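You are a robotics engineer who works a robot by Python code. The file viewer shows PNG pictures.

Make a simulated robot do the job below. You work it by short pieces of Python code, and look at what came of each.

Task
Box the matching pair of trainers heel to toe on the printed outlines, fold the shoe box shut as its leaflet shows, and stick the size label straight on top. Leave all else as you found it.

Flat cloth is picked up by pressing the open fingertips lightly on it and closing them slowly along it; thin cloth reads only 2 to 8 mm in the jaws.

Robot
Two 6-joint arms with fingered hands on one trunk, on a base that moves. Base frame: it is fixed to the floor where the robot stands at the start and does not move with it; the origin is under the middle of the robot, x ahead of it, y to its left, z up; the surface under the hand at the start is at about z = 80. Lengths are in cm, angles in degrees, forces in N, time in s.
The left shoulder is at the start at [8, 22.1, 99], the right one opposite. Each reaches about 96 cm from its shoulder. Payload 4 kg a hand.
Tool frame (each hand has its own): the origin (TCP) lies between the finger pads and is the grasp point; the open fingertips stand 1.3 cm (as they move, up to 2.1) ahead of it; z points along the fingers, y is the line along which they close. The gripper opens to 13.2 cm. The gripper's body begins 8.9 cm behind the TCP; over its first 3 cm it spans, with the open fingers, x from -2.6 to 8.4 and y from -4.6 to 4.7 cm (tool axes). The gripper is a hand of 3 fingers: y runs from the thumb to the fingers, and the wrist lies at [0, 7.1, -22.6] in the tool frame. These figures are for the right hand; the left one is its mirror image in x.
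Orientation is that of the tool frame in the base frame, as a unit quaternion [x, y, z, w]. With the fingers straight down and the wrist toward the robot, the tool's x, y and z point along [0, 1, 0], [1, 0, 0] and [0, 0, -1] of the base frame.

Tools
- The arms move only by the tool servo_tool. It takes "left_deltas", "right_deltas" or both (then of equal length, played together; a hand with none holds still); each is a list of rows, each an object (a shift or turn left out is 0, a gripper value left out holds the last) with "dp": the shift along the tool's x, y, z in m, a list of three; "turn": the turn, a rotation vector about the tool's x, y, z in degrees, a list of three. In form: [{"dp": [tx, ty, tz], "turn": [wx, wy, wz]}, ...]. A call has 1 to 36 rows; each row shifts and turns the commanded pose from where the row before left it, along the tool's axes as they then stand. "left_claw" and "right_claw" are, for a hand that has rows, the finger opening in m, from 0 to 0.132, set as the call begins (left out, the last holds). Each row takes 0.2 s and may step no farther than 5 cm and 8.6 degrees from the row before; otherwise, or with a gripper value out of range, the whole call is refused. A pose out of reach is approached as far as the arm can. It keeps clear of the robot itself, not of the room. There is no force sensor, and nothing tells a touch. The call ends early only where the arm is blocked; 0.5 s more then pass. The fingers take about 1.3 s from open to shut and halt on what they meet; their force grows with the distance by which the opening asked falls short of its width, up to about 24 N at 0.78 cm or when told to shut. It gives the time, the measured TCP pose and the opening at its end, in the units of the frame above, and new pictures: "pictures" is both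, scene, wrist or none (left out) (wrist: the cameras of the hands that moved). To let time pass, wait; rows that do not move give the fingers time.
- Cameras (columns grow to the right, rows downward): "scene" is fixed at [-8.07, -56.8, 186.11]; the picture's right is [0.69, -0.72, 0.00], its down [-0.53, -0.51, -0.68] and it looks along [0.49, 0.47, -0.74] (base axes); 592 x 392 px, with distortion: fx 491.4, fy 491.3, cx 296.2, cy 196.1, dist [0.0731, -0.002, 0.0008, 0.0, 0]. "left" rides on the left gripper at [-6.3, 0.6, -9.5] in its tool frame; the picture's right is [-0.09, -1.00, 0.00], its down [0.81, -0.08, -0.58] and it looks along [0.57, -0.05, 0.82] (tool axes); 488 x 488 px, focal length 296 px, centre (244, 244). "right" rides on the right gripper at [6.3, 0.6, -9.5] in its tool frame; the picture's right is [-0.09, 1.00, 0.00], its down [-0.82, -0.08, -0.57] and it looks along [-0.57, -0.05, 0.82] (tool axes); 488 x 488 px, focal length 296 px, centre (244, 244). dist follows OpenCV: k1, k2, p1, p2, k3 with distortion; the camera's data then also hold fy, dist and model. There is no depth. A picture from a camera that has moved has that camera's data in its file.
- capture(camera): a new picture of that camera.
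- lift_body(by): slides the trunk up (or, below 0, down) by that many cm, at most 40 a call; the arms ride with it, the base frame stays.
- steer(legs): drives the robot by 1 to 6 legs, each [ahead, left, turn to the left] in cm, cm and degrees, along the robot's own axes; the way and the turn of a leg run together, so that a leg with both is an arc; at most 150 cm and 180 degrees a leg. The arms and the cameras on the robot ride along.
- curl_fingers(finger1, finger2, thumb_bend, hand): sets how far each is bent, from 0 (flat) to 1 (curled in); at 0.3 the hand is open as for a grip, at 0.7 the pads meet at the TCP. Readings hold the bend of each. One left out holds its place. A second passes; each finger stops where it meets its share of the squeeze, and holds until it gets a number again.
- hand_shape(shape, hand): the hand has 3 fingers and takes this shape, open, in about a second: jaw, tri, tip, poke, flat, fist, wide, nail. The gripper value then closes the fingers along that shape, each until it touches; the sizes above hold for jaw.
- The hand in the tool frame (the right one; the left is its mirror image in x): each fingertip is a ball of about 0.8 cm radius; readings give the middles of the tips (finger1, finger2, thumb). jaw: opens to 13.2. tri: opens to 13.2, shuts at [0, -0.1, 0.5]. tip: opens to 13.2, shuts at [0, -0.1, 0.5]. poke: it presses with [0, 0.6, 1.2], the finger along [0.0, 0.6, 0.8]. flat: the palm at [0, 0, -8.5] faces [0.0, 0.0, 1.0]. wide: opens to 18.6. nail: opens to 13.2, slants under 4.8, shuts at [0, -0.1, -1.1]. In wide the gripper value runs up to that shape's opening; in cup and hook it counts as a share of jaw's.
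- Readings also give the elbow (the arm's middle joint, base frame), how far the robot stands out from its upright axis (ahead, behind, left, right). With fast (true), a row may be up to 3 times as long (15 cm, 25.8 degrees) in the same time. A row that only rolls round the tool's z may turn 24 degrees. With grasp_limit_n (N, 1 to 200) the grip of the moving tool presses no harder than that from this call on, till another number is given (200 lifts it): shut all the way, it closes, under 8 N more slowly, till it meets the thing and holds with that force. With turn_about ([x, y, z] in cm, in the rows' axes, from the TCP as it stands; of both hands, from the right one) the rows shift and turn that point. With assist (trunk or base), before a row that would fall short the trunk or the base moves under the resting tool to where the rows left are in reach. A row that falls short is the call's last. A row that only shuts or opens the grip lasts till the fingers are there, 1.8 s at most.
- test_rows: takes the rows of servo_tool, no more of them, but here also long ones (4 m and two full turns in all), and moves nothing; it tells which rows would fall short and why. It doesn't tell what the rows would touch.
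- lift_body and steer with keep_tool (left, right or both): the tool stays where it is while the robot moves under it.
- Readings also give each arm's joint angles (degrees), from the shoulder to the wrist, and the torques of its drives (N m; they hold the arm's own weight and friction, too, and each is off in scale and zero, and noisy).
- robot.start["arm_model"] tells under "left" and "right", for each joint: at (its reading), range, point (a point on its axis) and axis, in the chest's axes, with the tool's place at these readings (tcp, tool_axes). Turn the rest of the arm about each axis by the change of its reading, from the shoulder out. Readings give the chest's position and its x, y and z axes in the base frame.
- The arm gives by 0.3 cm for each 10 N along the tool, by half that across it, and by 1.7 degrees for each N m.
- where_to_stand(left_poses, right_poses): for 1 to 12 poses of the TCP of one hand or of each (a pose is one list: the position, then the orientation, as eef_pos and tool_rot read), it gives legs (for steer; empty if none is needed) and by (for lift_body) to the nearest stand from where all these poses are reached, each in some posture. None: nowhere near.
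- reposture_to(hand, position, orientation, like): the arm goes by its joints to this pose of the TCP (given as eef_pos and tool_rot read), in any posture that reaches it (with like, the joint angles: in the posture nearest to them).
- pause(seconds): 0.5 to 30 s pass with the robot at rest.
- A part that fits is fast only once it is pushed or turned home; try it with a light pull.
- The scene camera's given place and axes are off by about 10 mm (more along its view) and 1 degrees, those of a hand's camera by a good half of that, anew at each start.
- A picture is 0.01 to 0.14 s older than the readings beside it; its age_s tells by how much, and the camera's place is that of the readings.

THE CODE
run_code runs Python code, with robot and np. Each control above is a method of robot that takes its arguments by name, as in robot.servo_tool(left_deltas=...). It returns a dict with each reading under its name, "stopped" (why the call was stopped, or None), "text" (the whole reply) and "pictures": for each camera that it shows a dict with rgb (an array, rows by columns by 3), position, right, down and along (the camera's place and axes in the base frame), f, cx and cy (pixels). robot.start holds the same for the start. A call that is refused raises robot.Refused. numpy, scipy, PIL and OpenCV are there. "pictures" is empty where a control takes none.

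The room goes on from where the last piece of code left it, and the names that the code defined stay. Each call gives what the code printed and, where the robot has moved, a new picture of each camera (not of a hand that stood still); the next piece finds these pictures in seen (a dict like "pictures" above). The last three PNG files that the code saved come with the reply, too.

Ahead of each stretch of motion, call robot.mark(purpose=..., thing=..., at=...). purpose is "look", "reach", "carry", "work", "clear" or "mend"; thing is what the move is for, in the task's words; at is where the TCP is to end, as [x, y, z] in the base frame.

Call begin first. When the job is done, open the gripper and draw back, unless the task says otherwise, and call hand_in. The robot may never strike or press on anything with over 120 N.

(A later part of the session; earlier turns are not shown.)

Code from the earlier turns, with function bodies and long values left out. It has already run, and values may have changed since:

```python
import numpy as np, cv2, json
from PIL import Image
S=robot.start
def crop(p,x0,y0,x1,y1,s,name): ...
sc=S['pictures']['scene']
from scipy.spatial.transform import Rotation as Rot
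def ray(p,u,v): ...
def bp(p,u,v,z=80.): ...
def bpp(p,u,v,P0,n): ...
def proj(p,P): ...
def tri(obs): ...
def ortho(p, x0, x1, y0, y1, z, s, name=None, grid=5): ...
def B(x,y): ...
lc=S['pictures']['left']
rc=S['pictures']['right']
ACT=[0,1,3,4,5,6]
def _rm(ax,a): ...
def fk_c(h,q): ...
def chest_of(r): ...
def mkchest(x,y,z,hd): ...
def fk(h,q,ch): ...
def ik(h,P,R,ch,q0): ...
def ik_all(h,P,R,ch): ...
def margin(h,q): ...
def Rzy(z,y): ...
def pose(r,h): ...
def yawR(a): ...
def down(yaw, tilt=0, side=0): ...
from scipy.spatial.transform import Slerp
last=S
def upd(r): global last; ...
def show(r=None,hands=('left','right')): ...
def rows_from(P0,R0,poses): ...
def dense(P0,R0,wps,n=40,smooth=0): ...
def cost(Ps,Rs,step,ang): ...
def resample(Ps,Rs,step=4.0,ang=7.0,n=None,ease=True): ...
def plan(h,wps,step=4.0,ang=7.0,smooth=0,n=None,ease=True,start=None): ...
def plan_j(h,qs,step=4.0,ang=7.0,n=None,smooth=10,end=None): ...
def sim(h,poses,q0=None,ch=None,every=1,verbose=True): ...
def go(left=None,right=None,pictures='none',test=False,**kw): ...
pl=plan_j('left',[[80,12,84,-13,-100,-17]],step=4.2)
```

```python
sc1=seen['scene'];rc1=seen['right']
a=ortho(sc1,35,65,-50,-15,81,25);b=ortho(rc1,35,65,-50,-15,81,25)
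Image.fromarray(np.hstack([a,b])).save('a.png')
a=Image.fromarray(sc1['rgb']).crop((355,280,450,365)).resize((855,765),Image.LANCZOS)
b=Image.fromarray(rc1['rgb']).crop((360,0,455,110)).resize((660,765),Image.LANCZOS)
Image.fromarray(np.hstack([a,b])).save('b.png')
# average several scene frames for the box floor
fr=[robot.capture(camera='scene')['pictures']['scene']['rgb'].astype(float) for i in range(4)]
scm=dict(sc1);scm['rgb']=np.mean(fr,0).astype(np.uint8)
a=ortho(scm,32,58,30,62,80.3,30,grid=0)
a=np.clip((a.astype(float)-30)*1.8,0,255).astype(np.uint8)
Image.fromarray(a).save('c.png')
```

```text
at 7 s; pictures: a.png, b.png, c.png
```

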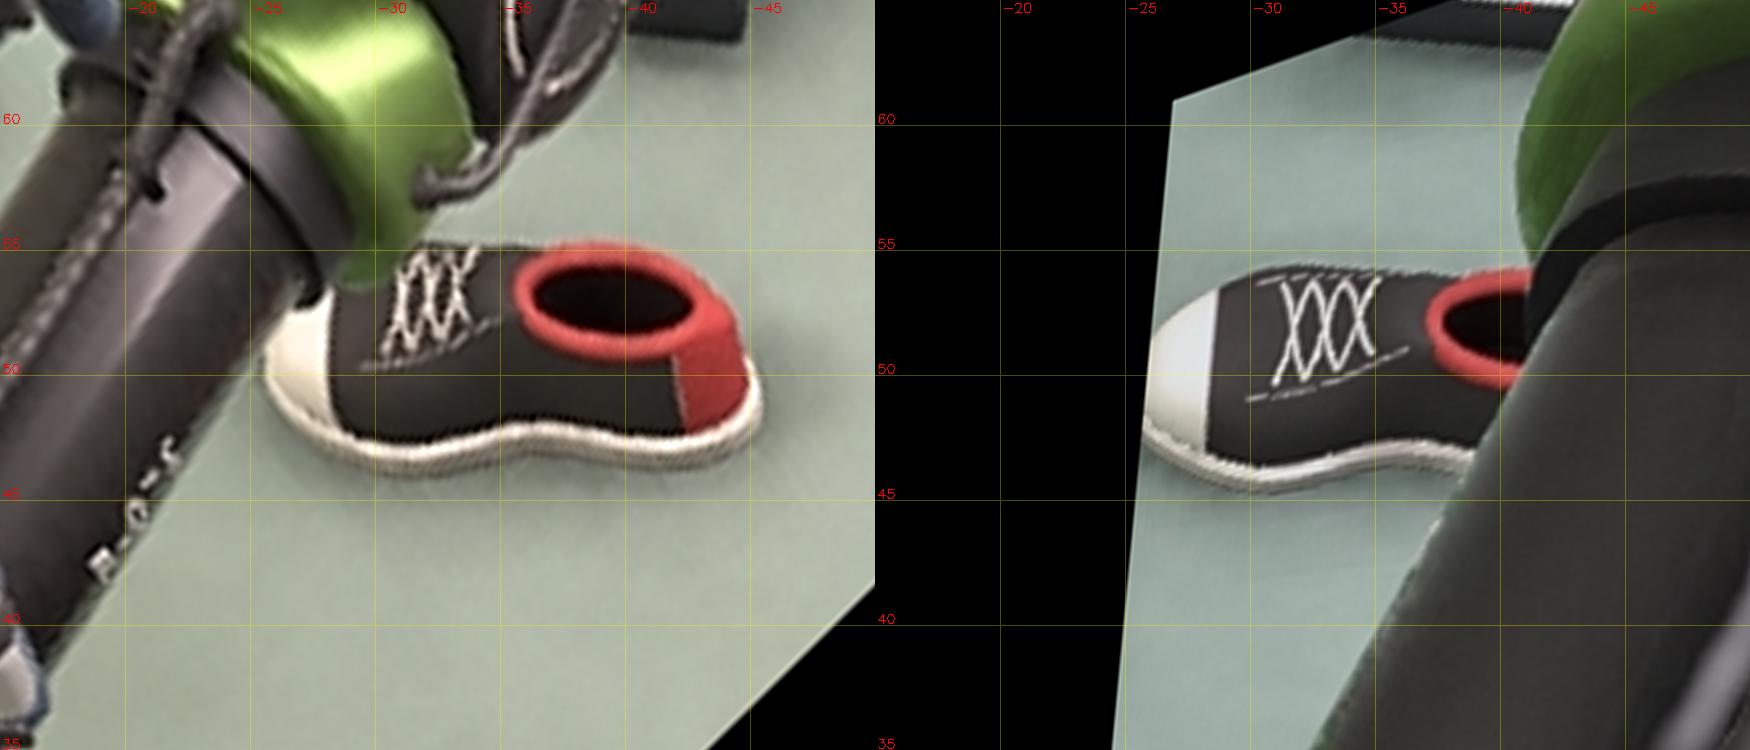

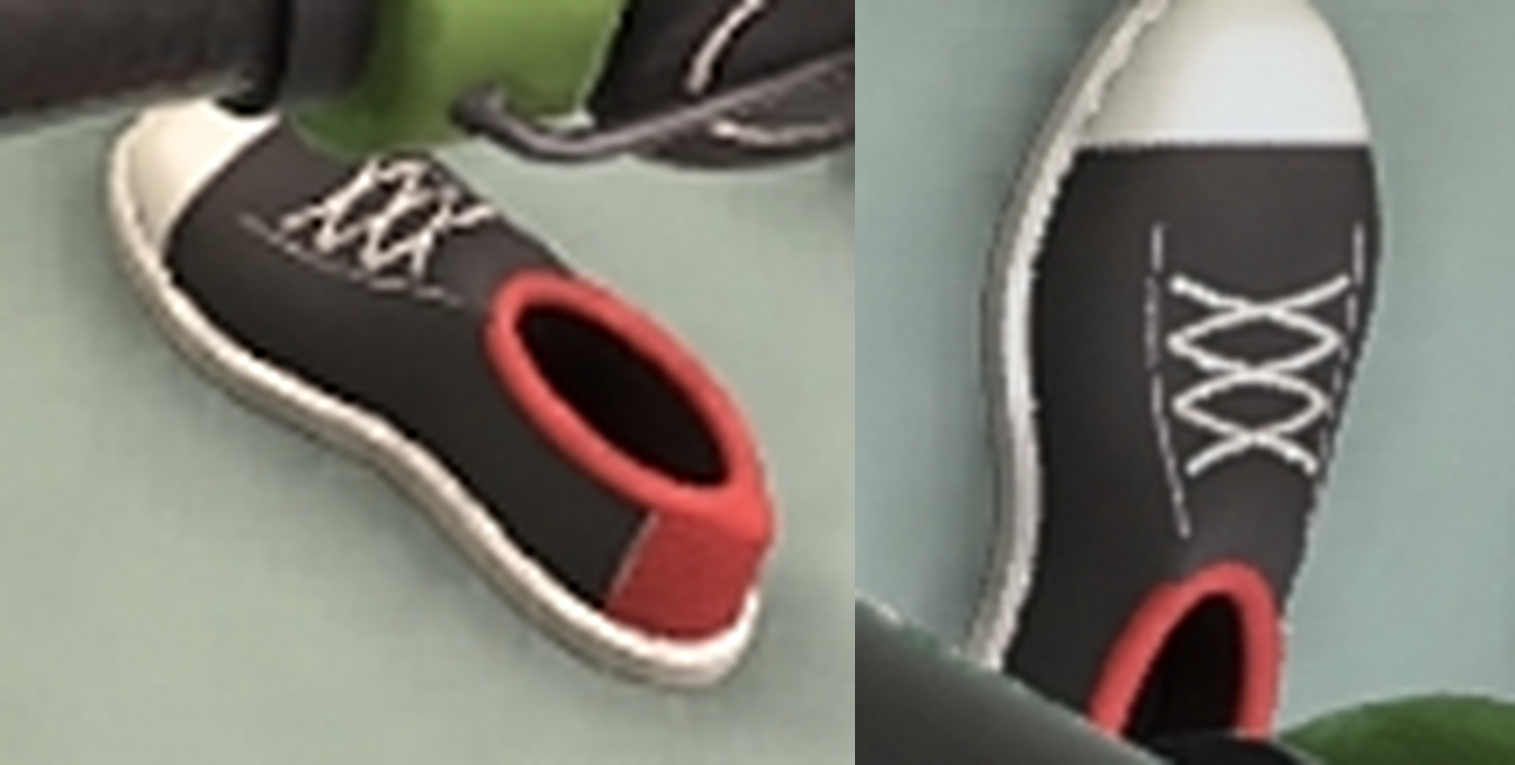

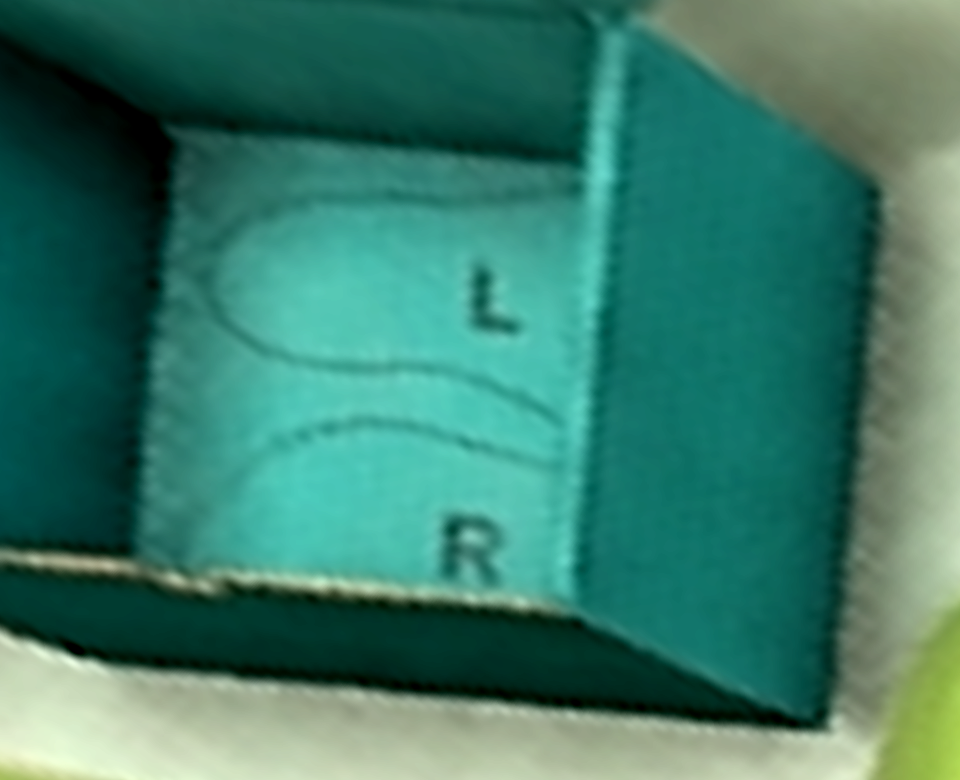

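```python
def best(h,P,R,ch):
    return ' | '.join(str(q[ACT].round(0))+' m%.0f'%margin(h,q) for q in ik_all(h,P,R,ch))
for by in (0,-12):
    ch=mkchest(0,by,124.8,0);print('== base y',by)
    for sd in (0,15,25):
        print('A left side',sd,best('left',[63,1,84],down(-10,12,-sd),ch))
        print('B right side',sd,best('right',[49.5,-38,84],down(-3,0,sd),ch))
ch=mkchest(0,46,124.8,0);print('== box')
for sd in (0,15,25):
    print('L left',sd,best('left',[49,48,85],down(-5,12,-sd),ch))
    print('R right',sd,best('right',[40,44,85],down(-5,0,sd),ch))
```

```text
== base y 0
A left side 0 [ -24.   20.  100.  -11.  -69. -167.] m5
B right side 0 [ 24.   8. 121.  13. -91. 164.] m8
A left side 15 [ -17.   18.  101.    4.  -66. -165.] m7
B right side 15 [  32.   10.  115. -151.   93.  -13.] m13 | [ 32.  11. 115.  29. -93. 167.] m5
A left side 25 [ -13.   17.  101.   14.  -63. -164.] m8
B right side 25 [  36.   12.  111. -141.   94.  -11.] m21 | [ 36.  12. 111.  39. -94. 169.] m3
== base y -12
A left side 0 
B right side 0 
A left side 15 [  -2.   15.  106. -164.   70.    1.] m0
B right side 15 [  15.    4.  124. -161.   90.   -0.] m3
A left side 25 [   2.   15.  103. -153.   69.    2.] m11
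B right side 25 [  21.    4.  121. -150.   89.    1.] m14
== box
L left 0 [ -33.    3.  125.  -22.  -80. -158.] m14 | [-33.   3. 125. 158.  80.  22.] m6
R right 0 [ -39.    1.  131.  -27. -100. -148.] m15 | [-39.   1. 131. 153. 100.  32.] m11
L left 15 [ -25.   -0.  127.   -7.  -74. -154.] m18
R right 15 [ -31.   -5.  136.  -13.  -90. -143.] m11
L left 25 [ -19.   -3.  128.    4.  -69. -153.] m19
R right 25 [ -25.  -10.  138.   -2.  -82. -142.] m9
at 7 s; pictures: none, as the robot has not moved
```

```python
print(last['stands out'])
crop(sc1,60,280,340,392,5,'a.png')
for z in (20,30,40): print(z,bp(sc1,215,357,z),bp(sc1,245,392,z),bp(sc1,135,392,z),bp(sc1,192,378,z))
ortho(sc,50,80,-20,15,81,25,'b.png')
for bx,by,hd in ((-7,-28,-5),(-7,-32,-5)):
    ch=mkchest(bx,by,124.8,hd)
    for sd in (0,-10): print(bx,by,sd,'B',best('right',[49.5,-38,84],down(-3,0,sd),ch))
for bx,by,hd in ((-3,5,-5),(-3,10,-5)):
    ch=mkchest(bx,by,124.8,hd)
    print(bx,by,'A',best('left',[63,1,84],down(-10,10,0),ch))
ch=mkchest(-5,50,124.8,-5)
for sd in (0,-10):
    print('R',sd,best('right',[40,44,85],down(-5,0,sd),ch))
print('L',best('left',[49,48,85],down(-5,10,0),ch))
```

```text
[49.3, 29.0, 82.1, 47.6]
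20 [27.1 16.2 20. ] [26.2 -0.4 20. ] [ 1.4 26.2 20. ] [17.1 16.1 20. ]
30 [24.9 11.8 30. ] [24.2 -3.8 30. ] [ 0.8 21.2 30. ] [15.5 11.8 30. ]
40 [22.8  7.4 40. ] [22.1 -7.2 40. ] [ 0.3 16.2 40. ] [14.   7.4 40. ]
-7 -28 0 B [ -22.   18.  106.  -12.  -86. -164.] m8
-7 -28 -10 B [ -26.   20.  103.  -23.  -88. -166.] m6 | [-26.  20. 103. 157.  88.  14.] m7
-7 -32 0 B [ -26.   20.  104.  -15.  -86. -160.] m12
-7 -32 -10 B [ -31.   22.  100.  -25.  -88. -162.] m10 | [-31.  22. 100. 155.  88.  18.] m9
-3 5 A [ -22.   25.   93.  -14.  -70. -164.] m8
-3 10 A [ -27.   28.   87.  -18.  -69. -159.] m13 | [-27.  28.  87. 162.  69.  21.] m2
R 0 [ -33.    7.  124.  -21.  -95. -155.] m17 | [-33.   7. 124. 159.  95.  25.] m5
R -10 [ -38.    9.  120.  -30.  -99. -159.] m13 | [-38.   9. 120. 150.  99.  21.] m14
L [ -29.   10.  116.  -22.  -81. -157.] m15 | [-29.  10. 116. 158.  81.  23.] m6
at 7 s; pictures: a.png, b.png
```

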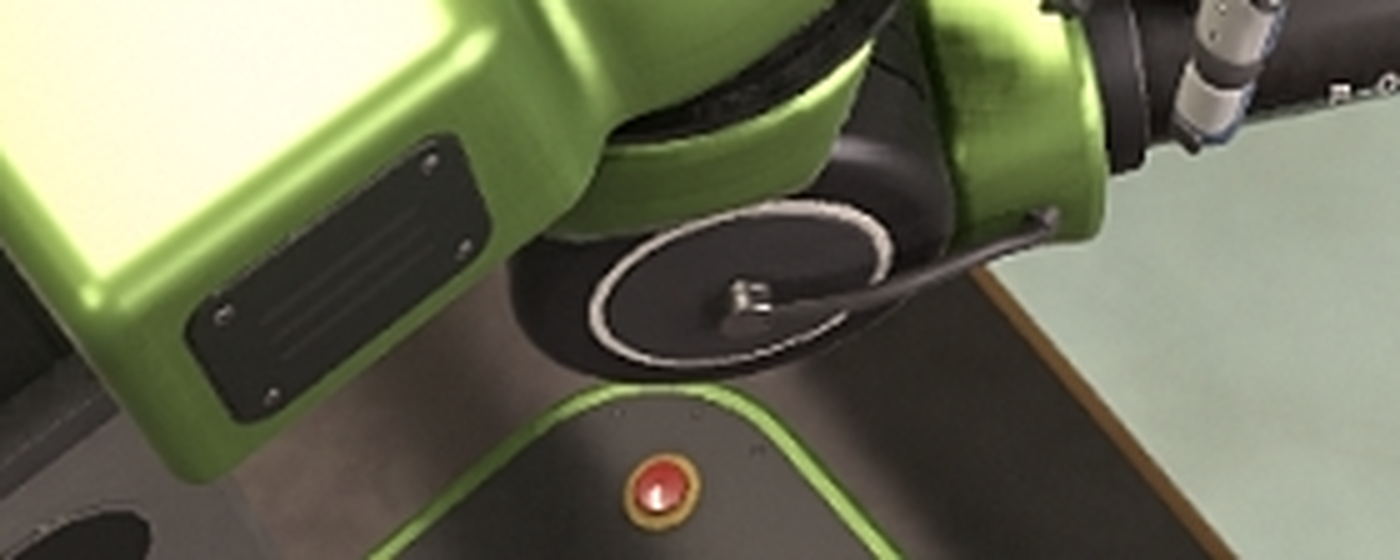

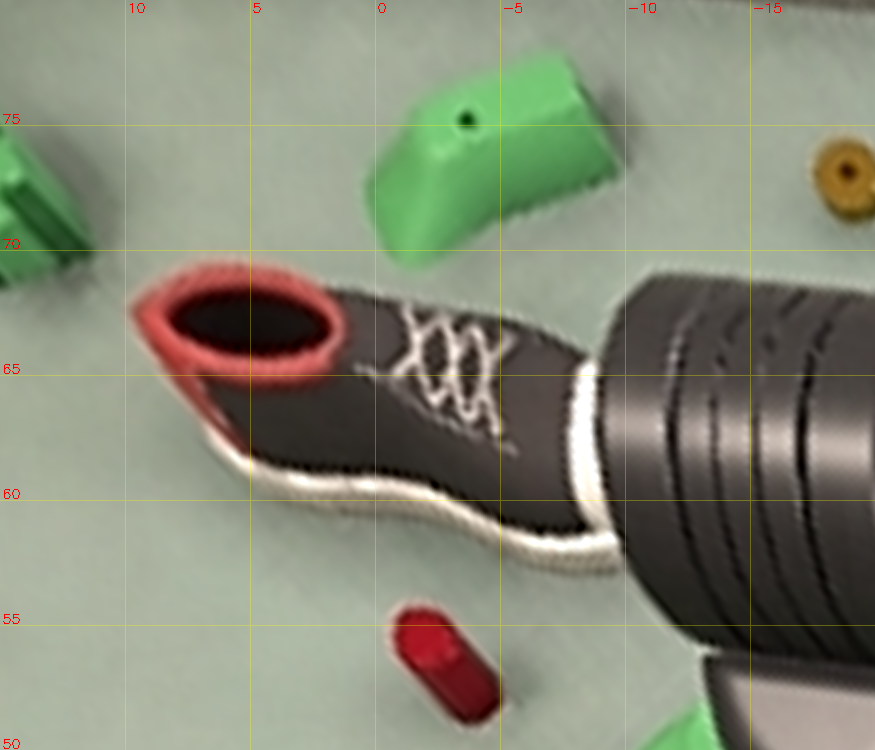

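```python
ch=chest_of(last)
print('V',best('left',[35,50,108],down(75,0,0),ch))
print('Apre',best('left',[61,1,98],down(-8,10,0),ch))
print('Rw',best('right',[42,-47,108],down(-50,0,0),ch))
qV=ik('left',[35,50,108],down(75),ch,[37,30,0,130,-40,-100,-110])[0]
qR=ik('right',[42,-47,108],down(-50),ch,[25,25,0,105,150,90,14])[0]
pl=plan_j('left',[[78,30,125,-25,-100,-80],qV],step=4.4,ang=7.6,smooth=25)
pr=plan_j('right',[[32,55,125,85,100,0],qR],n=len(pl),smooth=25)
print(len(pl));sim('left',pl,every=2);sim('right',pr,every=2)
print(go(left=pl,right=pr,test=True))
```

```text
V 
Apre [ -25.   31.  111.  -13.  -93. -170.] m2
Rw 
26
0 [15.1 75.7 68.4] [  79.8   12.3   86.8  -13.5 -100.8  -19.5] err 0.00 dq 2 elb [10.  33.7 88.9] wr [16.1 67.5 90.6]
2 [16.8 79.6 75.9] [  79.4   15.2   93.3  -15.5 -100.6  -29.7] err 0.00 dq 5 elb [10.4 35.5 89.6] wr [16.5 68.5 96.8]
4 [18.2 82.2 84. ] [  79.1   18.3  100.1  -17.6 -100.5  -40.3] err 0.00 dq 5 elb [10.8 37.3 90.4] wr [ 16.8  68.6 103.2]
6 [19.2 83.5 92.4] [  78.7   21.5  107.2  -19.8 -100.3  -51.6] err 0.00 dq 6 elb [11.3 39.2 91.3] wr [ 17.   67.7 109.7]
8 [ 20.3  83.2 100.8] [  77.8   24.9  114.9  -22.2 -100.3  -64.4] err 0.00 dq 7 elb [12.  41.  92.4] wr [ 17.2  65.4 116. ]
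10 [ 22.5  80.8 106.6] [  75.1   27.4  121.9  -24.7 -101.   -78.8] err 0.00 dq 7 elb [13.2 42.1 93.2] wr [ 18.5  62.2 120.7]
12 [ 25.6  77.1 109. ] [  70.6   28.5  127.   -27.  -102.3  -93.1] err 0.00 dq 7 elb [14.9 42.3 93.7] wr [ 20.8  58.9 123.2]
14 [ 29.1  73.  108.7] [  65.    28.4  130.2  -28.8 -104.2 -106.2] err 0.00 dq 6 elb [16.8 41.4 93.6] wr [ 23.6  55.9 124. ]
16 [ 32.1  68.6 107.5] [  59.    27.7  132.6  -30.4 -106.2 -118.6] err 0.00 dq 6 elb [18.6 40.  93.4] wr [ 26.4  53.  124.3]
18 [ 34.2  64.2 106.5] [  53.    27.   135.   -32.1 -108.3 -131.1] err 0.00 dq 6 elb [20.2 38.5 93.1] wr [ 28.7  49.8 124.5]
20 [ 35.5  59.9 105.8] [  47.    26.4  137.5  -33.7 -110.3 -143.7] err 0.00 dq 6 elb [21.6 36.9 92.9] wr [ 30.5  46.5 124.7]
22 [ 36.1  55.8 105.4] [  40.9   25.7  139.9  -35.4 -112.4 -156.2] err 0.00 dq 6 elb [22.8 35.1 92.7] wr [ 31.9  43.1 124.8]
24 [ 36.2  52.1 105.2] [  34.9   25.   142.4  -37.1 -114.5 -168.8] err 0.00 dq 6 elb [23.7 33.2 92.4] wr [ 32.8  39.6 125. ]
25 [ 36.2  51.3 105.2] [  33.4   24.9  143.   -37.5 -115.  -172. ] err 0.00 dq 3 elb [23.9 32.8 92.4] wr [ 33.   38.8 125. ]
0 [ 22.8 -35.2 130. ] [ 28.9  76.3 128.8  22.9 115.  -13. ] err 0.01 dq 3 elb [ 40.6 -40.  119.7] wr [ 30.8 -34.6 152.3]
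2 [ 21.7 -38.9 129.8] [ 29.4  72.5 128.   34.  112.3 -10.5] err 0.00 dq 6 elb [ 40.  -40.1 117.2] wr [ 32.6 -35.9 150.6]
4 [ 21.3 -43.  129.8] [ 30.   68.6 127.3  45.2 109.6  -8. ] err 0.00 dq 6 elb [ 39.3 -40.1 114.7] wr [ 34.3 -37.2 148.7]
6 [ 21.8 -47.3 129.7] [ 30.5  64.7 126.5  56.6 106.8  -5.5] err 0.00 dq 6 elb [ 38.5 -40.  112.2] wr [ 35.9 -38.5 146.5]
8 [ 23.4 -51.6 129.2] [ 31.   60.6 126.   68.3 104.3  -3.1] err 0.00 dq 6 elb [ 37.5 -39.7 109.8] wr [ 37.3 -39.7 144.2]
10 [ 26.1 -55.2 127.8] [ 31.4  56.4 126.   80.4 102.9  -1.1] err 0.00 dq 6 elb [ 36.3 -39.3 107.3] wr [ 38.3 -40.5 141.6]
12 [ 29.3 -57.8 125.4] [ 31.6  52.3 126.7  92.5 102.7   0.4] err 0.00 dq 6 elb [ 35.1 -38.7 104.9] wr [ 38.8 -41.  139.1]
14 [ 32.7 -58.9 122.4] [ 31.7  48.3 128.  104.3 103.7   1.4] err 0.00 dq 6 elb [ 33.9 -38.  102.8] wr [ 38.9 -41.1 136.6]
16 [ 35.8 -58.6 119.1] [ 31.6  44.5 129.8 115.7 105.7   1.9] err 0.00 dq 6 elb [ 32.6 -37.1 100.8] wr [ 38.6 -40.9 134.4]
18 [ 38.5 -57.3 115.7] [ 31.5  40.7 131.7 127.  107.9   2.4] err 0.00 dq 6 elb [ 31.2 -36.2  98.9] wr [ 38.2 -40.5 132.3]
20 [ 40.8 -55.2 112.3] [ 31.4  36.9 133.6 138.2 110.    2.9] err 0.00 dq 6 elb [ 29.7 -35.3  97.2] wr [ 37.7 -40.1 130.3]
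22 [ 42.4 -52.4 109.1] [ 31.3  33.2 135.5 149.4 112.2   3.4] err 0.00 dq 6 elb [ 28.1 -34.3  95.5] wr [ 37.  -39.7 128.3]
24 [ 43.3 -49.  106.2] [ 31.2  29.4 137.4 160.6 114.4   4. ] err 0.00 dq 6 elb [ 26.5 -33.2  94. ] wr [ 36.3 -39.2 126.5]
25 [ 43.4 -48.1 105.5] [ 31.2  28.5 137.8 163.4 115.    4.1] err 0.00 dq 3 elb [ 26.  -32.9  93.7] wr [ 36.1 -39.  126. ]
every row is in reach
left fingertips at the last pose, as now bent (base frame): [[33.0, 44.8, 102.9], [35.3, 44.2, 102.8], [38.0, 58.3, 107.0]]
right fingertips at the last pose, as now bent (base frame): [[37.7, -43.4, 103.7], [39.6, -41.9, 103.7], [48.1, -53.8, 106.9]]
at 7 s; pictures: scene
```

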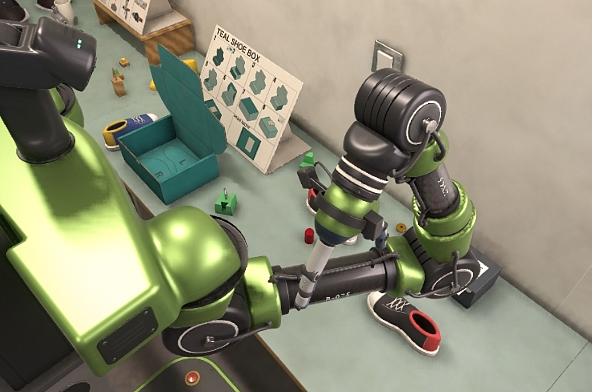

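```python
CAM={'left':dict(p=[-6.3,0.6,-9.5],right=[-0.09,-1,0],down=[0.81,-0.08,-0.58],along=[0.57,-0.05,0.82]),
     'right':dict(p=[6.3,0.6,-9.5],right=[-0.09,1,0],down=[-0.82,-0.08,-0.57],along=[-0.57,-0.05,0.82])}
for h,pic in (('left',lc),('right',rc)):
    P,R=pose(S,h);CAM[h]=dict(p=R.T@(pic['position']-P),right=R.T@pic['right'],down=R.T@pic['down'],along=R.T@pic['along']);print(h,{k:np.round(v,3).tolist() for k,v in CAM[h].items()})
def camof(h,P,R):
    c=CAM[h];return dict(position=np.array(P)+R@c['p'],right=R@c['right'],down=R@c['down'],along=R@c['along'],f=296.3,cx=244.,cy=244.)
boxpts=[[34,34.7,89],[36.3,59.5,89],[54.4,57.5,89],[52.4,33.3,89],[44,46,80],[56,57,107],[54,33,107],[56,45,114]]
ch=mkchest(0.1,0.1,137,0)
for P,R in [([35,52,106],down(70,0,0)),([36,54,106],down(60,5,0)),([38,52,106],down(75,5,0)),([36,50,106],down(90,0,0))]:
    print(P,best('left',P,R,ch));print(proj(camof('left',P,R),boxpts).round(0).tolist())
print('Apre',best('left',[61,1,96],down(-8,10,0),ch))
print('A',best('left',[63,1,84],down(-8,10,0),ch))
print('Rw',best('right',[44,-47,104],down(-50,5,0),ch))
ch=mkchest(-7,-30,137,-5)
for sd in (0,-10): print(sd,'B',best('right',[49.5,-38,84],down(-3,0,sd),ch),'pre',best('right',[49.5,-38,97],down(-3,0,sd),ch))
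```

```text
left {'p': [-6.503, 0.588, -9.654], 'right': [-0.092, -0.996, -0.001], 'down': [0.814, -0.075, -0.576], 'along': [0.573, -0.054, 0.818]}
right {'p': [6.298, 0.592, -9.332], 'right': [-0.092, 0.996, -0.001], 'down': [-0.815, -0.076, -0.575], 'along': [-0.573, -0.053, 0.818]}
[35, 52, 106] [  43.   14.  134.  -18. -110. -165.] m5 | [ 43.  14. 134. 162. 110.  15.] m2
[[61.0, 167.0], [333.0, 120.0], [329.0, 279.0], [137.0, 304.0], [217.0, 192.0], [382.0, 460.0], [78.0, 481.0], [220.0, 617.0]]
[36, 54, 106] [  45.   12.  134.  -11. -103. -172.] m0
[[32.0, 201.0], [287.0, 100.0], [323.0, 259.0], [140.0, 319.0], [196.0, 194.0], [397.0, 431.0], [106.0, 501.0], [258.0, 611.0]]
[38, 52, 106] [  37.   14.  132.  -27. -106. -159.] m9 | [ 37.  14. 132. 153. 106.  21.] m9
[[3.0, 118.0], [312.0, 87.0], [300.0, 260.0], [94.0, 286.0], [186.0, 167.0], [356.0, 435.0], [17.0, 481.0], [185.0, 616.0]]
[36, 50, 106] 
[[54.0, 84.0], [350.0, 142.0], [291.0, 289.0], [86.0, 262.0], [206.0, 173.0], [311.0, 468.0], [-28.0, 445.0], [120.0, 613.0]]
Apre [ -25.   18.  103.  -14.  -73. -165.] m7
A [ -24.   16.   85.  -15.  -53. -160.] m12
Rw [  31.   12.  130.  -14.  -99. -168.] m4
0 B [ -24.   13.   92.  -15.  -68. -157.] m15 pre [ -24.   19.  106.  -14.  -87. -162.] m10
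-10 B [ -28.   15.   88.  -25.  -71. -156.] m16 | [-28.  15.  88. 155.  71.  24.] m9 pre [ -28.   21.  102.  -24.  -89. -164.] m8 | [-28.  21. 102. 156.  89.  16.] m8
at 7 s; pictures: none, as the robot has not moved
```

```python
ch=mkchest(0.1,0.1,136.8,0)
qV,e=ik('left',[36,52,107],down(72,10),ch,[40,14,0,131,-25,-101,-160]);print(qV,e,proj(camof('left',*fk('left',qV,ch)[:2]),boxpts).round(0).tolist())
for q in ([25,18,0,122,145,92,15],[28,16,0,120,148,88,25],[30,16,0,120,150,90,35]):
    P,R,pts=fk('right',q,ch);c=camof('right',P,R)
    print(P,R[:,2],R[:,1],'cam',c['position'],c['along'],proj(c,[[49.5,-45,81],[49.5,-25,81],[63,5,81],[66,-38,86]]).round(0).tolist())
robot.mark(purpose='reach',thing='trainers',at=[36,52,107])
r=upd(robot.lift_body(by=12))
pl=plan_j('left',[[76,20,122,-22,-98,-95],qV],step=4.5,ang=7.8,smooth=25)
qR=np.array([28,16,0,120,148,88,25.])
pr=plan_j('right',[[31,50,124,85,100,5],qR],n=len(pl),smooth=25)
print(len(pl));sim('left',pl,every=3);sim('right',pr,every=3)
print(go(left=pl,right=pr,test=True))
```

```text
[  38.1   10.4    0.   138.4  -26.1 -102.8 -162.9] 2.45170263301915e-12 [[1.0, 155.0], [291.0, 103.0], [293.0, 259.0], [98.0, 303.0], [176.0, 181.0], [357.0, 415.0], [53.0, 493.0], [224.0, 589.0]]
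[ 47.5 -51.9 106.7] [-0.  -0.3 -0.9] [-0.5  0.8 -0.3] cam [ 41.8 -51.3 116.4] [ 0.5 -0.  -0.9] [[353.0, 188.0], [510.0, 274.0], [626.0, 459.0], [325.0, 334.0]]
[ 48.3 -53.  104.1] [ 0.1 -0.3 -1. ] [-0.4  0.9 -0.3] cam [ 41.5 -52.5 113.1] [ 0.6 -0.  -0.8] [[375.0, 154.0], [565.0, 233.0], [691.0, 412.0], [355.0, 314.0]]
[ 48.7 -52.9 103.6] [ 0.2 -0.2 -1. ] [-0.2  0.9 -0.2] cam [ 40.9 -52.4 111.7] [ 0.7 -0.  -0.7] [[375.0, 103.0], [594.0, 154.0], [740.0, 318.0], [374.0, 273.0]]
24
0 [15.3 75.5 80.3] [  79.9   12.3   86.5  -13.4 -100.7  -20.7] err 0.00 dq 3 elb [ 10.   33.6 101. ] wr [ 16.1  67.4 102.5]
3 [18.8 78.5 89.3] [ 78.7  14.5  96.4 -15.9 -99.9 -41.6] err 0.00 dq 7 elb [ 10.5  34.9 101.5] wr [ 17.   67.5 110.2]
6 [21.2 79.1 98.3] [ 77.6  16.7 106.7 -18.4 -99.1 -63. ] err 0.00 dq 7 elb [ 11.   36.1 102. ] wr [ 17.6  66.1 117.7]
9 [ 23.2  77.3 105.5] [ 75.3  18.4 116.4 -20.8 -98.5 -84.4] err 0.00 dq 7 elb [ 11.9  37.  102.5] wr [ 18.7  63.1 123.9]
12 [ 26.9  72.7 108.2] [  69.5   18.1  123.5  -22.5  -98.8 -104.1] err 0.00 dq 6 elb [ 13.3  36.3 102.4] wr [ 21.8  59.  126.8]
15 [ 31.1  66.6 108. ] [  61.1   16.3  128.3  -23.6  -99.8 -121.5] err 0.00 dq 6 elb [ 14.8  34.5 101.9] wr [ 25.8  54.5 127.6]
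18 [ 34.2  60.2 107.2] [  52.    14.   132.3  -24.6 -101.  -138.1] err 0.00 dq 6 elb [ 15.8  32.1 101.4] wr [ 29.4  49.5 127.7]
21 [ 35.7  54.4 106.9] [  42.8   11.6  136.4  -25.6 -102.2 -154.6] err 0.00 dq 6 elb [ 16.2  29.7 100.9] wr [ 31.9  44.2 127.9]
23 [ 36.   51.8 107. ] [  38.1   10.4  138.4  -26.1 -102.8 -162.9] err 0.00 dq 3 elb [ 16.2  28.5 100.7] wr [ 32.7  41.5 128. ]
0 [ 22.8 -35.1 142.2] [ 28.5  76.5 128.8  22.6 114.6 -12.8] err 0.00 dq 2 elb [ 40.7 -39.9 131.9] wr [ 30.9 -34.6 164.4]
3 [ 21.6 -41.2 141.6] [ 29.2  69.4 127.4  39.4 110.6  -7.9] err 0.00 dq 6 elb [ 39.7 -39.8 127.3] wr [ 34.3 -36.8 161.1]
6 [ 22.6 -47.9 140.9] [ 29.8  62.  126.   56.8 106.5  -2.9] err 0.00 dq 6 elb [ 38.2 -39.4 122.7] wr [ 37.3 -38.9 157.1]
9 [ 26.2 -54.5 138.7] [ 30.2  54.1 124.6  74.6 102.4   2.4] err 0.00 dq 6 elb [ 36.1 -38.5 118. ] wr [ 40.  -40.8 152.1]
12 [ 31.9 -59.4 133.8] [ 30.2  45.5 123.3  92.6  98.6   7.7] err 0.00 dq 6 elb [ 33.3 -36.9 113.3] wr [ 42.3 -42.1 146.2]
15 [ 38.4 -61.3 126.2] [ 29.7  36.5 122.3 110.   95.2  13.1] err 0.00 dq 6 elb [ 29.9 -34.7 109. ] wr [ 43.8 -42.5 139.5]
18 [ 43.7 -59.9 117.3] [ 29.   27.9 121.3 125.8  92.2  18.1] err 0.00 dq 5 elb [ 26.2 -32.3 105.6] wr [ 44.4 -42.3 133. ]
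21 [ 47.2 -56.  108.4] [ 28.3  19.9 120.4 140.7  89.4  22.7] err 0.00 dq 5 elb [ 22.3 -29.9 102.9] wr [ 44.1 -41.6 126.9]
23 [ 48.3 -53.2 104.1] [ 28.  16. 120. 148.  88.  25.] err 0.00 dq 2 elb [ 20.3 -28.7 101.9] wr [ 43.6 -41.1 123.9]
every row is in reach
left fingertips at the last pose, as now bent (base frame): [[32.6, 45.3, 105.2], [34.8, 44.5, 105.2], [38.2, 58.8, 107.9]]
right fingertips at the last pose, as now bent (base frame): [[44.4, -47.3, 101.7], [46.6, -46.3, 101.6], [51.2, -59.9, 105.8]]
at 10 s; pictures: scene, right, left
```

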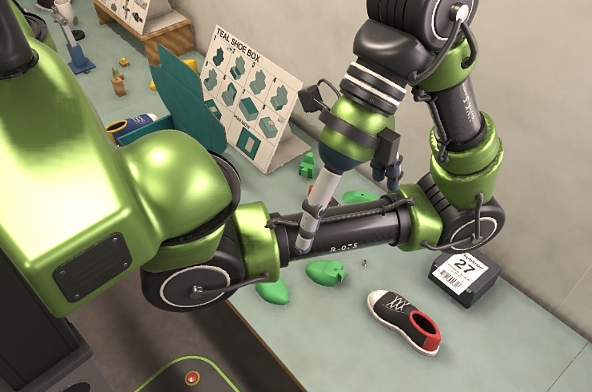

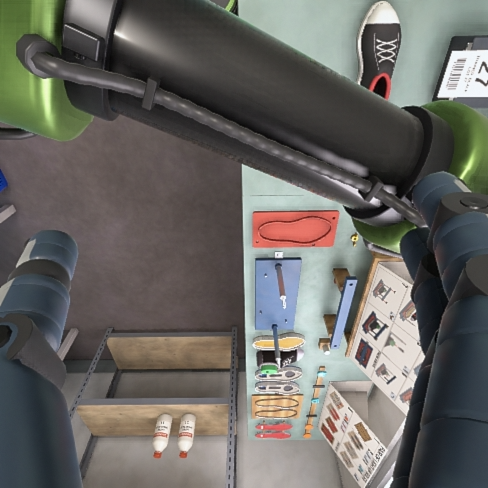

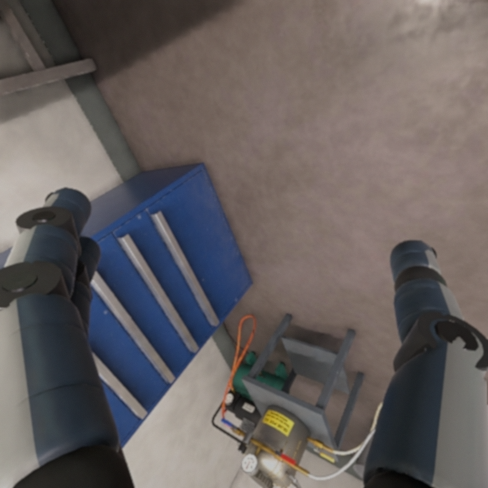

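```python
sc2=seen['scene'];rc2=seen['right']
robot.mark(purpose='reach',thing='trainers',at=pl[-1][0].tolist())
r=go(left=pl,right=pr);show()
def cap(c,n=1):
    ps=[robot.capture(camera=c)['pictures'][c] for i in range(n)]
    p=dict(ps[-1]);p['rgb']=np.mean([x['rgb'].astype(float) for x in ps],0).round().astype(np.uint8);return p
L1=cap('left',3);R1=cap('right',2)
crop(L1,0,0,488,488,2.5,'a.png');crop(R1,0,0,488,488,2.5,'b.png')
```

```text
left P [35.93, 51.76, 106.96] z [0.05, 0.17, -0.98] y [-0.31, -0.93, -0.17] w 13.19 q [  38.2   10.1  138.8  -26.1 -102.8 -163.1]
right P [48.21, -53.36, 104.21] z [0.09, -0.26, -0.96] y [-0.38, 0.88, -0.28] w 13.19 q [ 28.5  15.7 120.8 148.3  87.8  24.7]
base [-0.36, 0.14, -0.1] chest [0.29, 0.05, 136.79] t 15.8
at 16 s; pictures: scene, right, left, a.png, b.png
```

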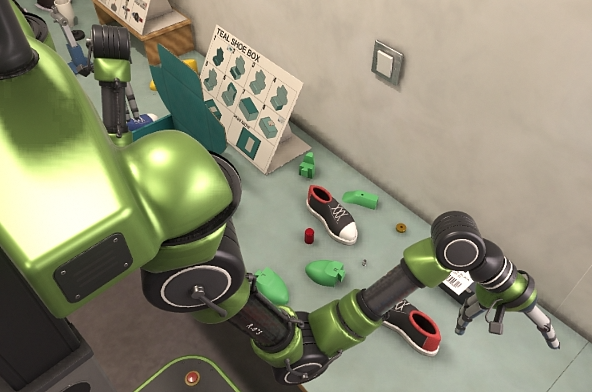

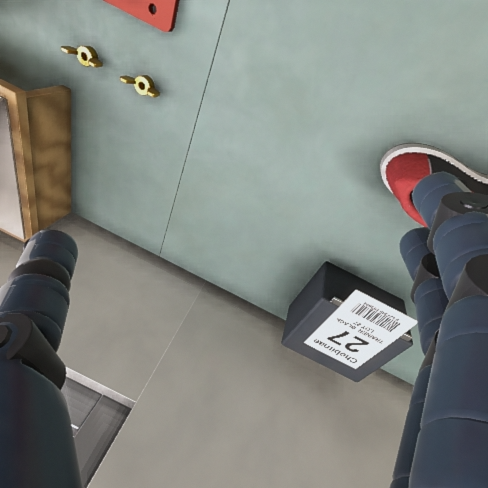

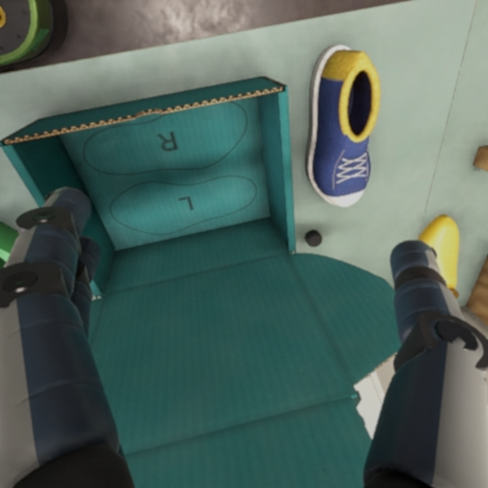

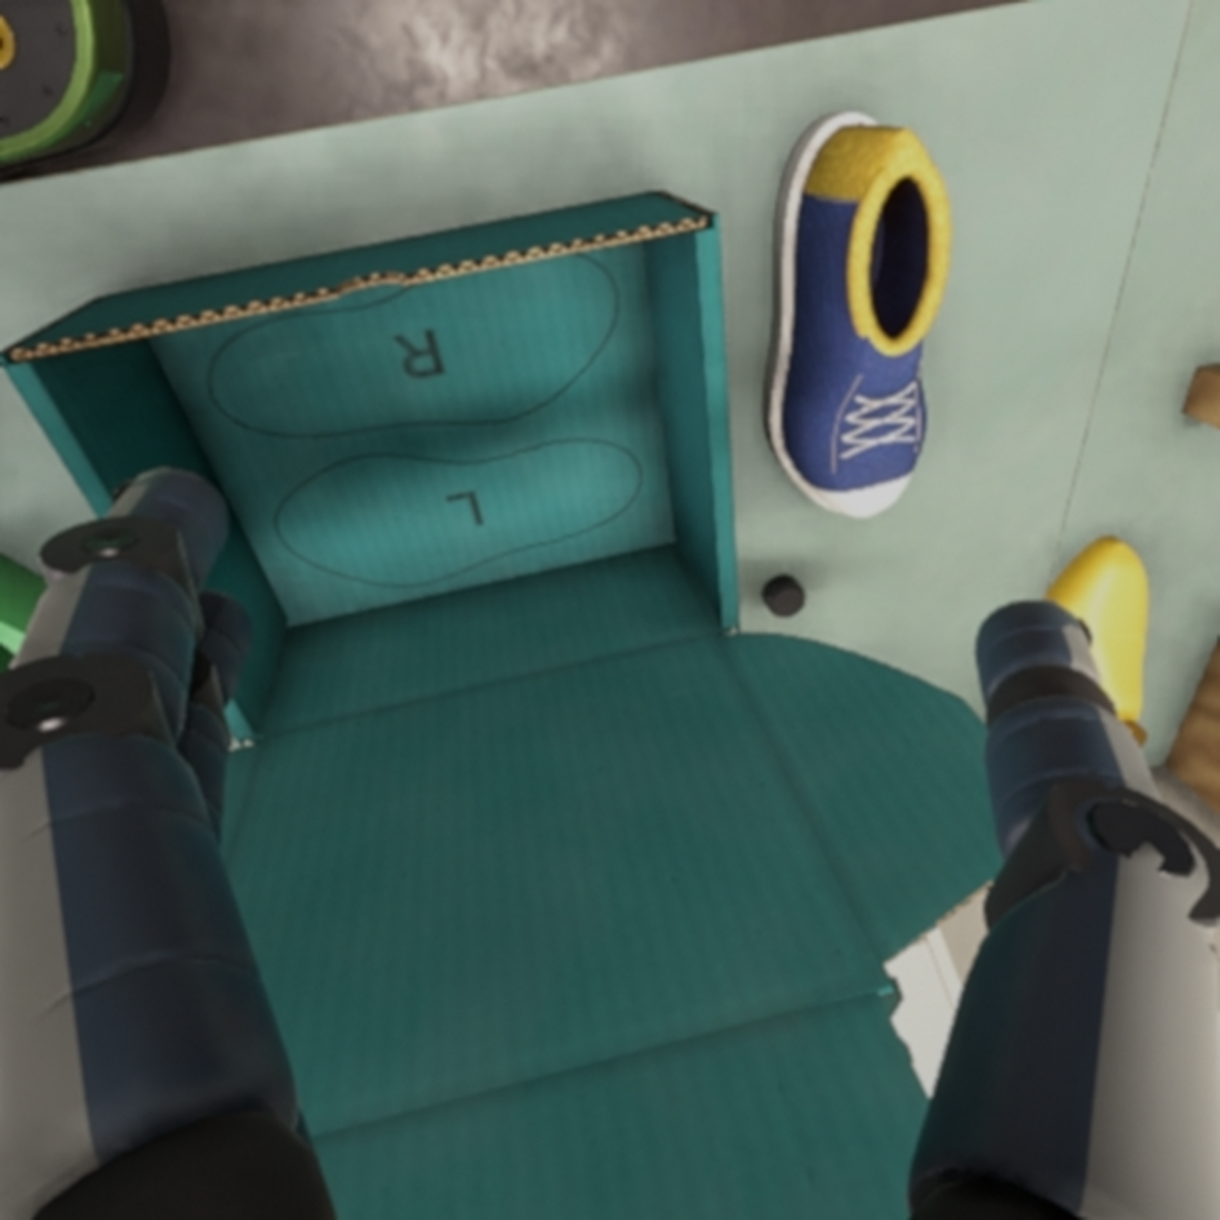

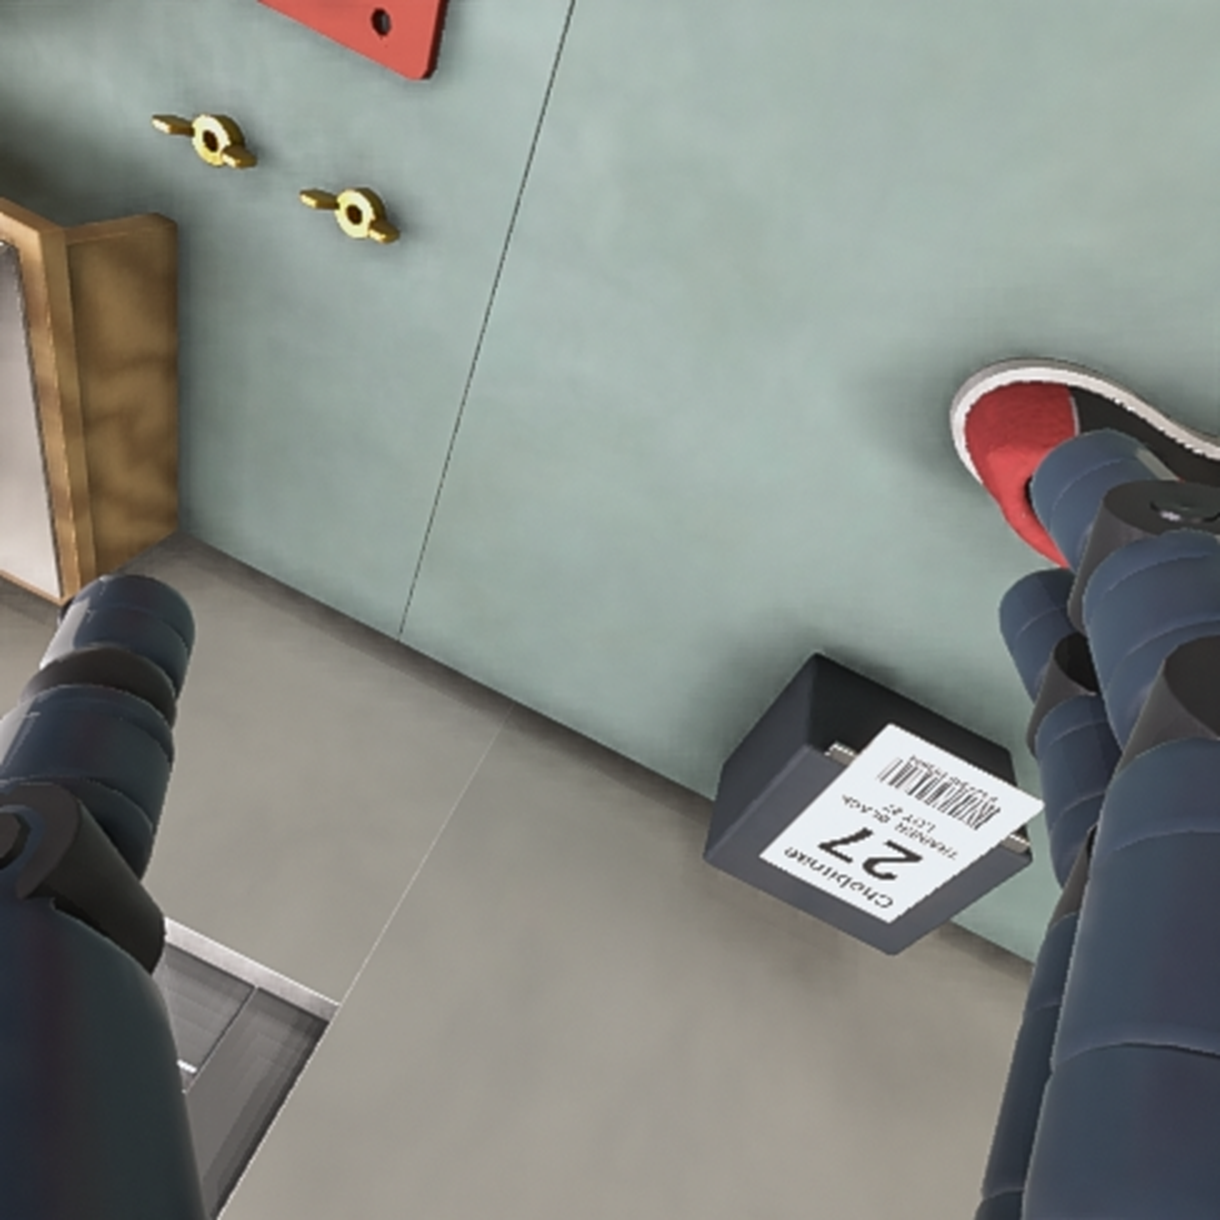

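```python
np.set_printoptions(precision=2,suppress=True,linewidth=160)
sc3=seen['scene']
def l(x,y): return (x/2.5,y/2.5)
print('floor in BL',bp(L1,*l(675,543),80.3),'BR',bp(L1,*l(288,626),80.3))
print('out FL',bp(L1,*l(662,192)),'FR',bp(L1,*l(100,298)))
for z in (88.5,89,89.5): print(z,[bp(L1,*l(*p),z) for p in [(716,215),(3,355),(738,630),(232,745)]])
for n,a,b in [('FLt',(716,215),(140,643)),('FRt',(3,355),(355,868)),('BLt',(738,630),(408,520)),('BRt',(232,745),(632,712)),('lidTL',(886,962),(355,272)),('inBL',(675,543),(432,640))]:
    print(n,tri([(L1,*l(*a)),(sc,*B(*b))]))
ortho(L1,28,62,28,74,80.3,28,'a.png')
def C(x,y): return (420+x/10,225+y/10)
for n,a,b in [('lab FR',(892,724),(388,705)),('lab FL',(1044,804),(118,485)),('lab BL',(890,923),(415,228)),('lab BR',(759,857),(690,432)),('disp BR',(704,858),(825,432)),('disp BL',(890,955),(410,132)),('disp foot',(818,652),(475,843)),('disp top FR',(812,750),(550,680))]:
    print(n,tri([(R1,*l(*a)),(sc,*C(*b))]))
a=ortho(sc3,50,76,-20,15,81,25);b=ortho(sc2,40,66,-50,-15,81,25)
Image.fromarray(np.hstack([a,b])).save('b.png')
```

```text
floor in BL [52.99 56.65 80.3 ] BR [51.16 34.25 80.3 ]
out FL [35.24 59.15 80.  ] FR [33.31 34.78 80.  ]
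88.5 [array([35.02, 59.11, 88.5 ]), array([33.21, 34.85, 88.5 ]), array([53.62, 57.72, 88.5 ]), array([51.71, 32.68, 88.5 ])]
89 [array([34.91, 58.97, 89.  ]), array([33.14, 35.15, 89.  ]), array([53.19, 57.61, 89.  ]), array([51.31, 33.01, 89.  ])]
89.5 [array([34.81, 58.83, 89.5 ]), array([33.07, 35.45, 89.5 ]), array([52.75, 57.5 , 89.5 ]), array([50.91, 33.35, 89.5 ])]
FLt (array([35.54, 58.73, 89.27]), [array([-0.8,  9.2]), array([-2.2,  0.9])])
FRt (array([33.65, 34.83, 88.73]), [array([2.2, 6.2]), array([-1.5,  1. ])])
BLt (array([54.57, 57.96, 88.03]), [array([1.5, 2.9]), array([-0.5,  1.2])])
BRt (array([51.87, 32.96, 89.16]), [array([1.7, 4.3]), array([-0.9,  1.6])])
lidTL (array([ 54.98,  57.51, 105.61]), [array([6.2, 6.2]), array([0.5, 2.2])])
inBL (array([53.69, 56.78, 79.62]), [array([0.5, 1.4]), array([-0.3,  0.5])])
lab FR (array([ 57.88, -42.85,  91.58]), [array([ 0.5, -0.7]), array([ 0.3, -0.3])])
lab FL (array([ 60.05, -35.08,  89.6 ]), [array([ 0.4, -0.6]), array([ 0.2, -0.3])])
lab BL (array([ 70.41, -36.1 ,  90.2 ]), [array([-1.9,  1. ]), array([-1.1,  0.3])])
lab BR (array([ 68.92, -43.61,  91.04]), [array([-3.1,  0.7]), array([-1.8,  0. ])])
disp BR (array([ 71.71, -45.54,  90.22]), [array([-3.9,  0.2]), array([-2.3, -0.3])])
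disp BL (array([ 73.38, -34.38,  89.63]), [array([-1.5,  0.7]), array([-0.9,  0.2])])
disp foot (array([ 58.86, -45.48,  87.78]), [array([ 0.7, -1.1]), array([ 0.4, -0.5])])
disp top FR (array([ 59.81, -45.1 ,  92.75]), [array([-1. ,  0.7]), array([-0.5,  0.2])])
at 16 s; pictures: a.png, b.png
```

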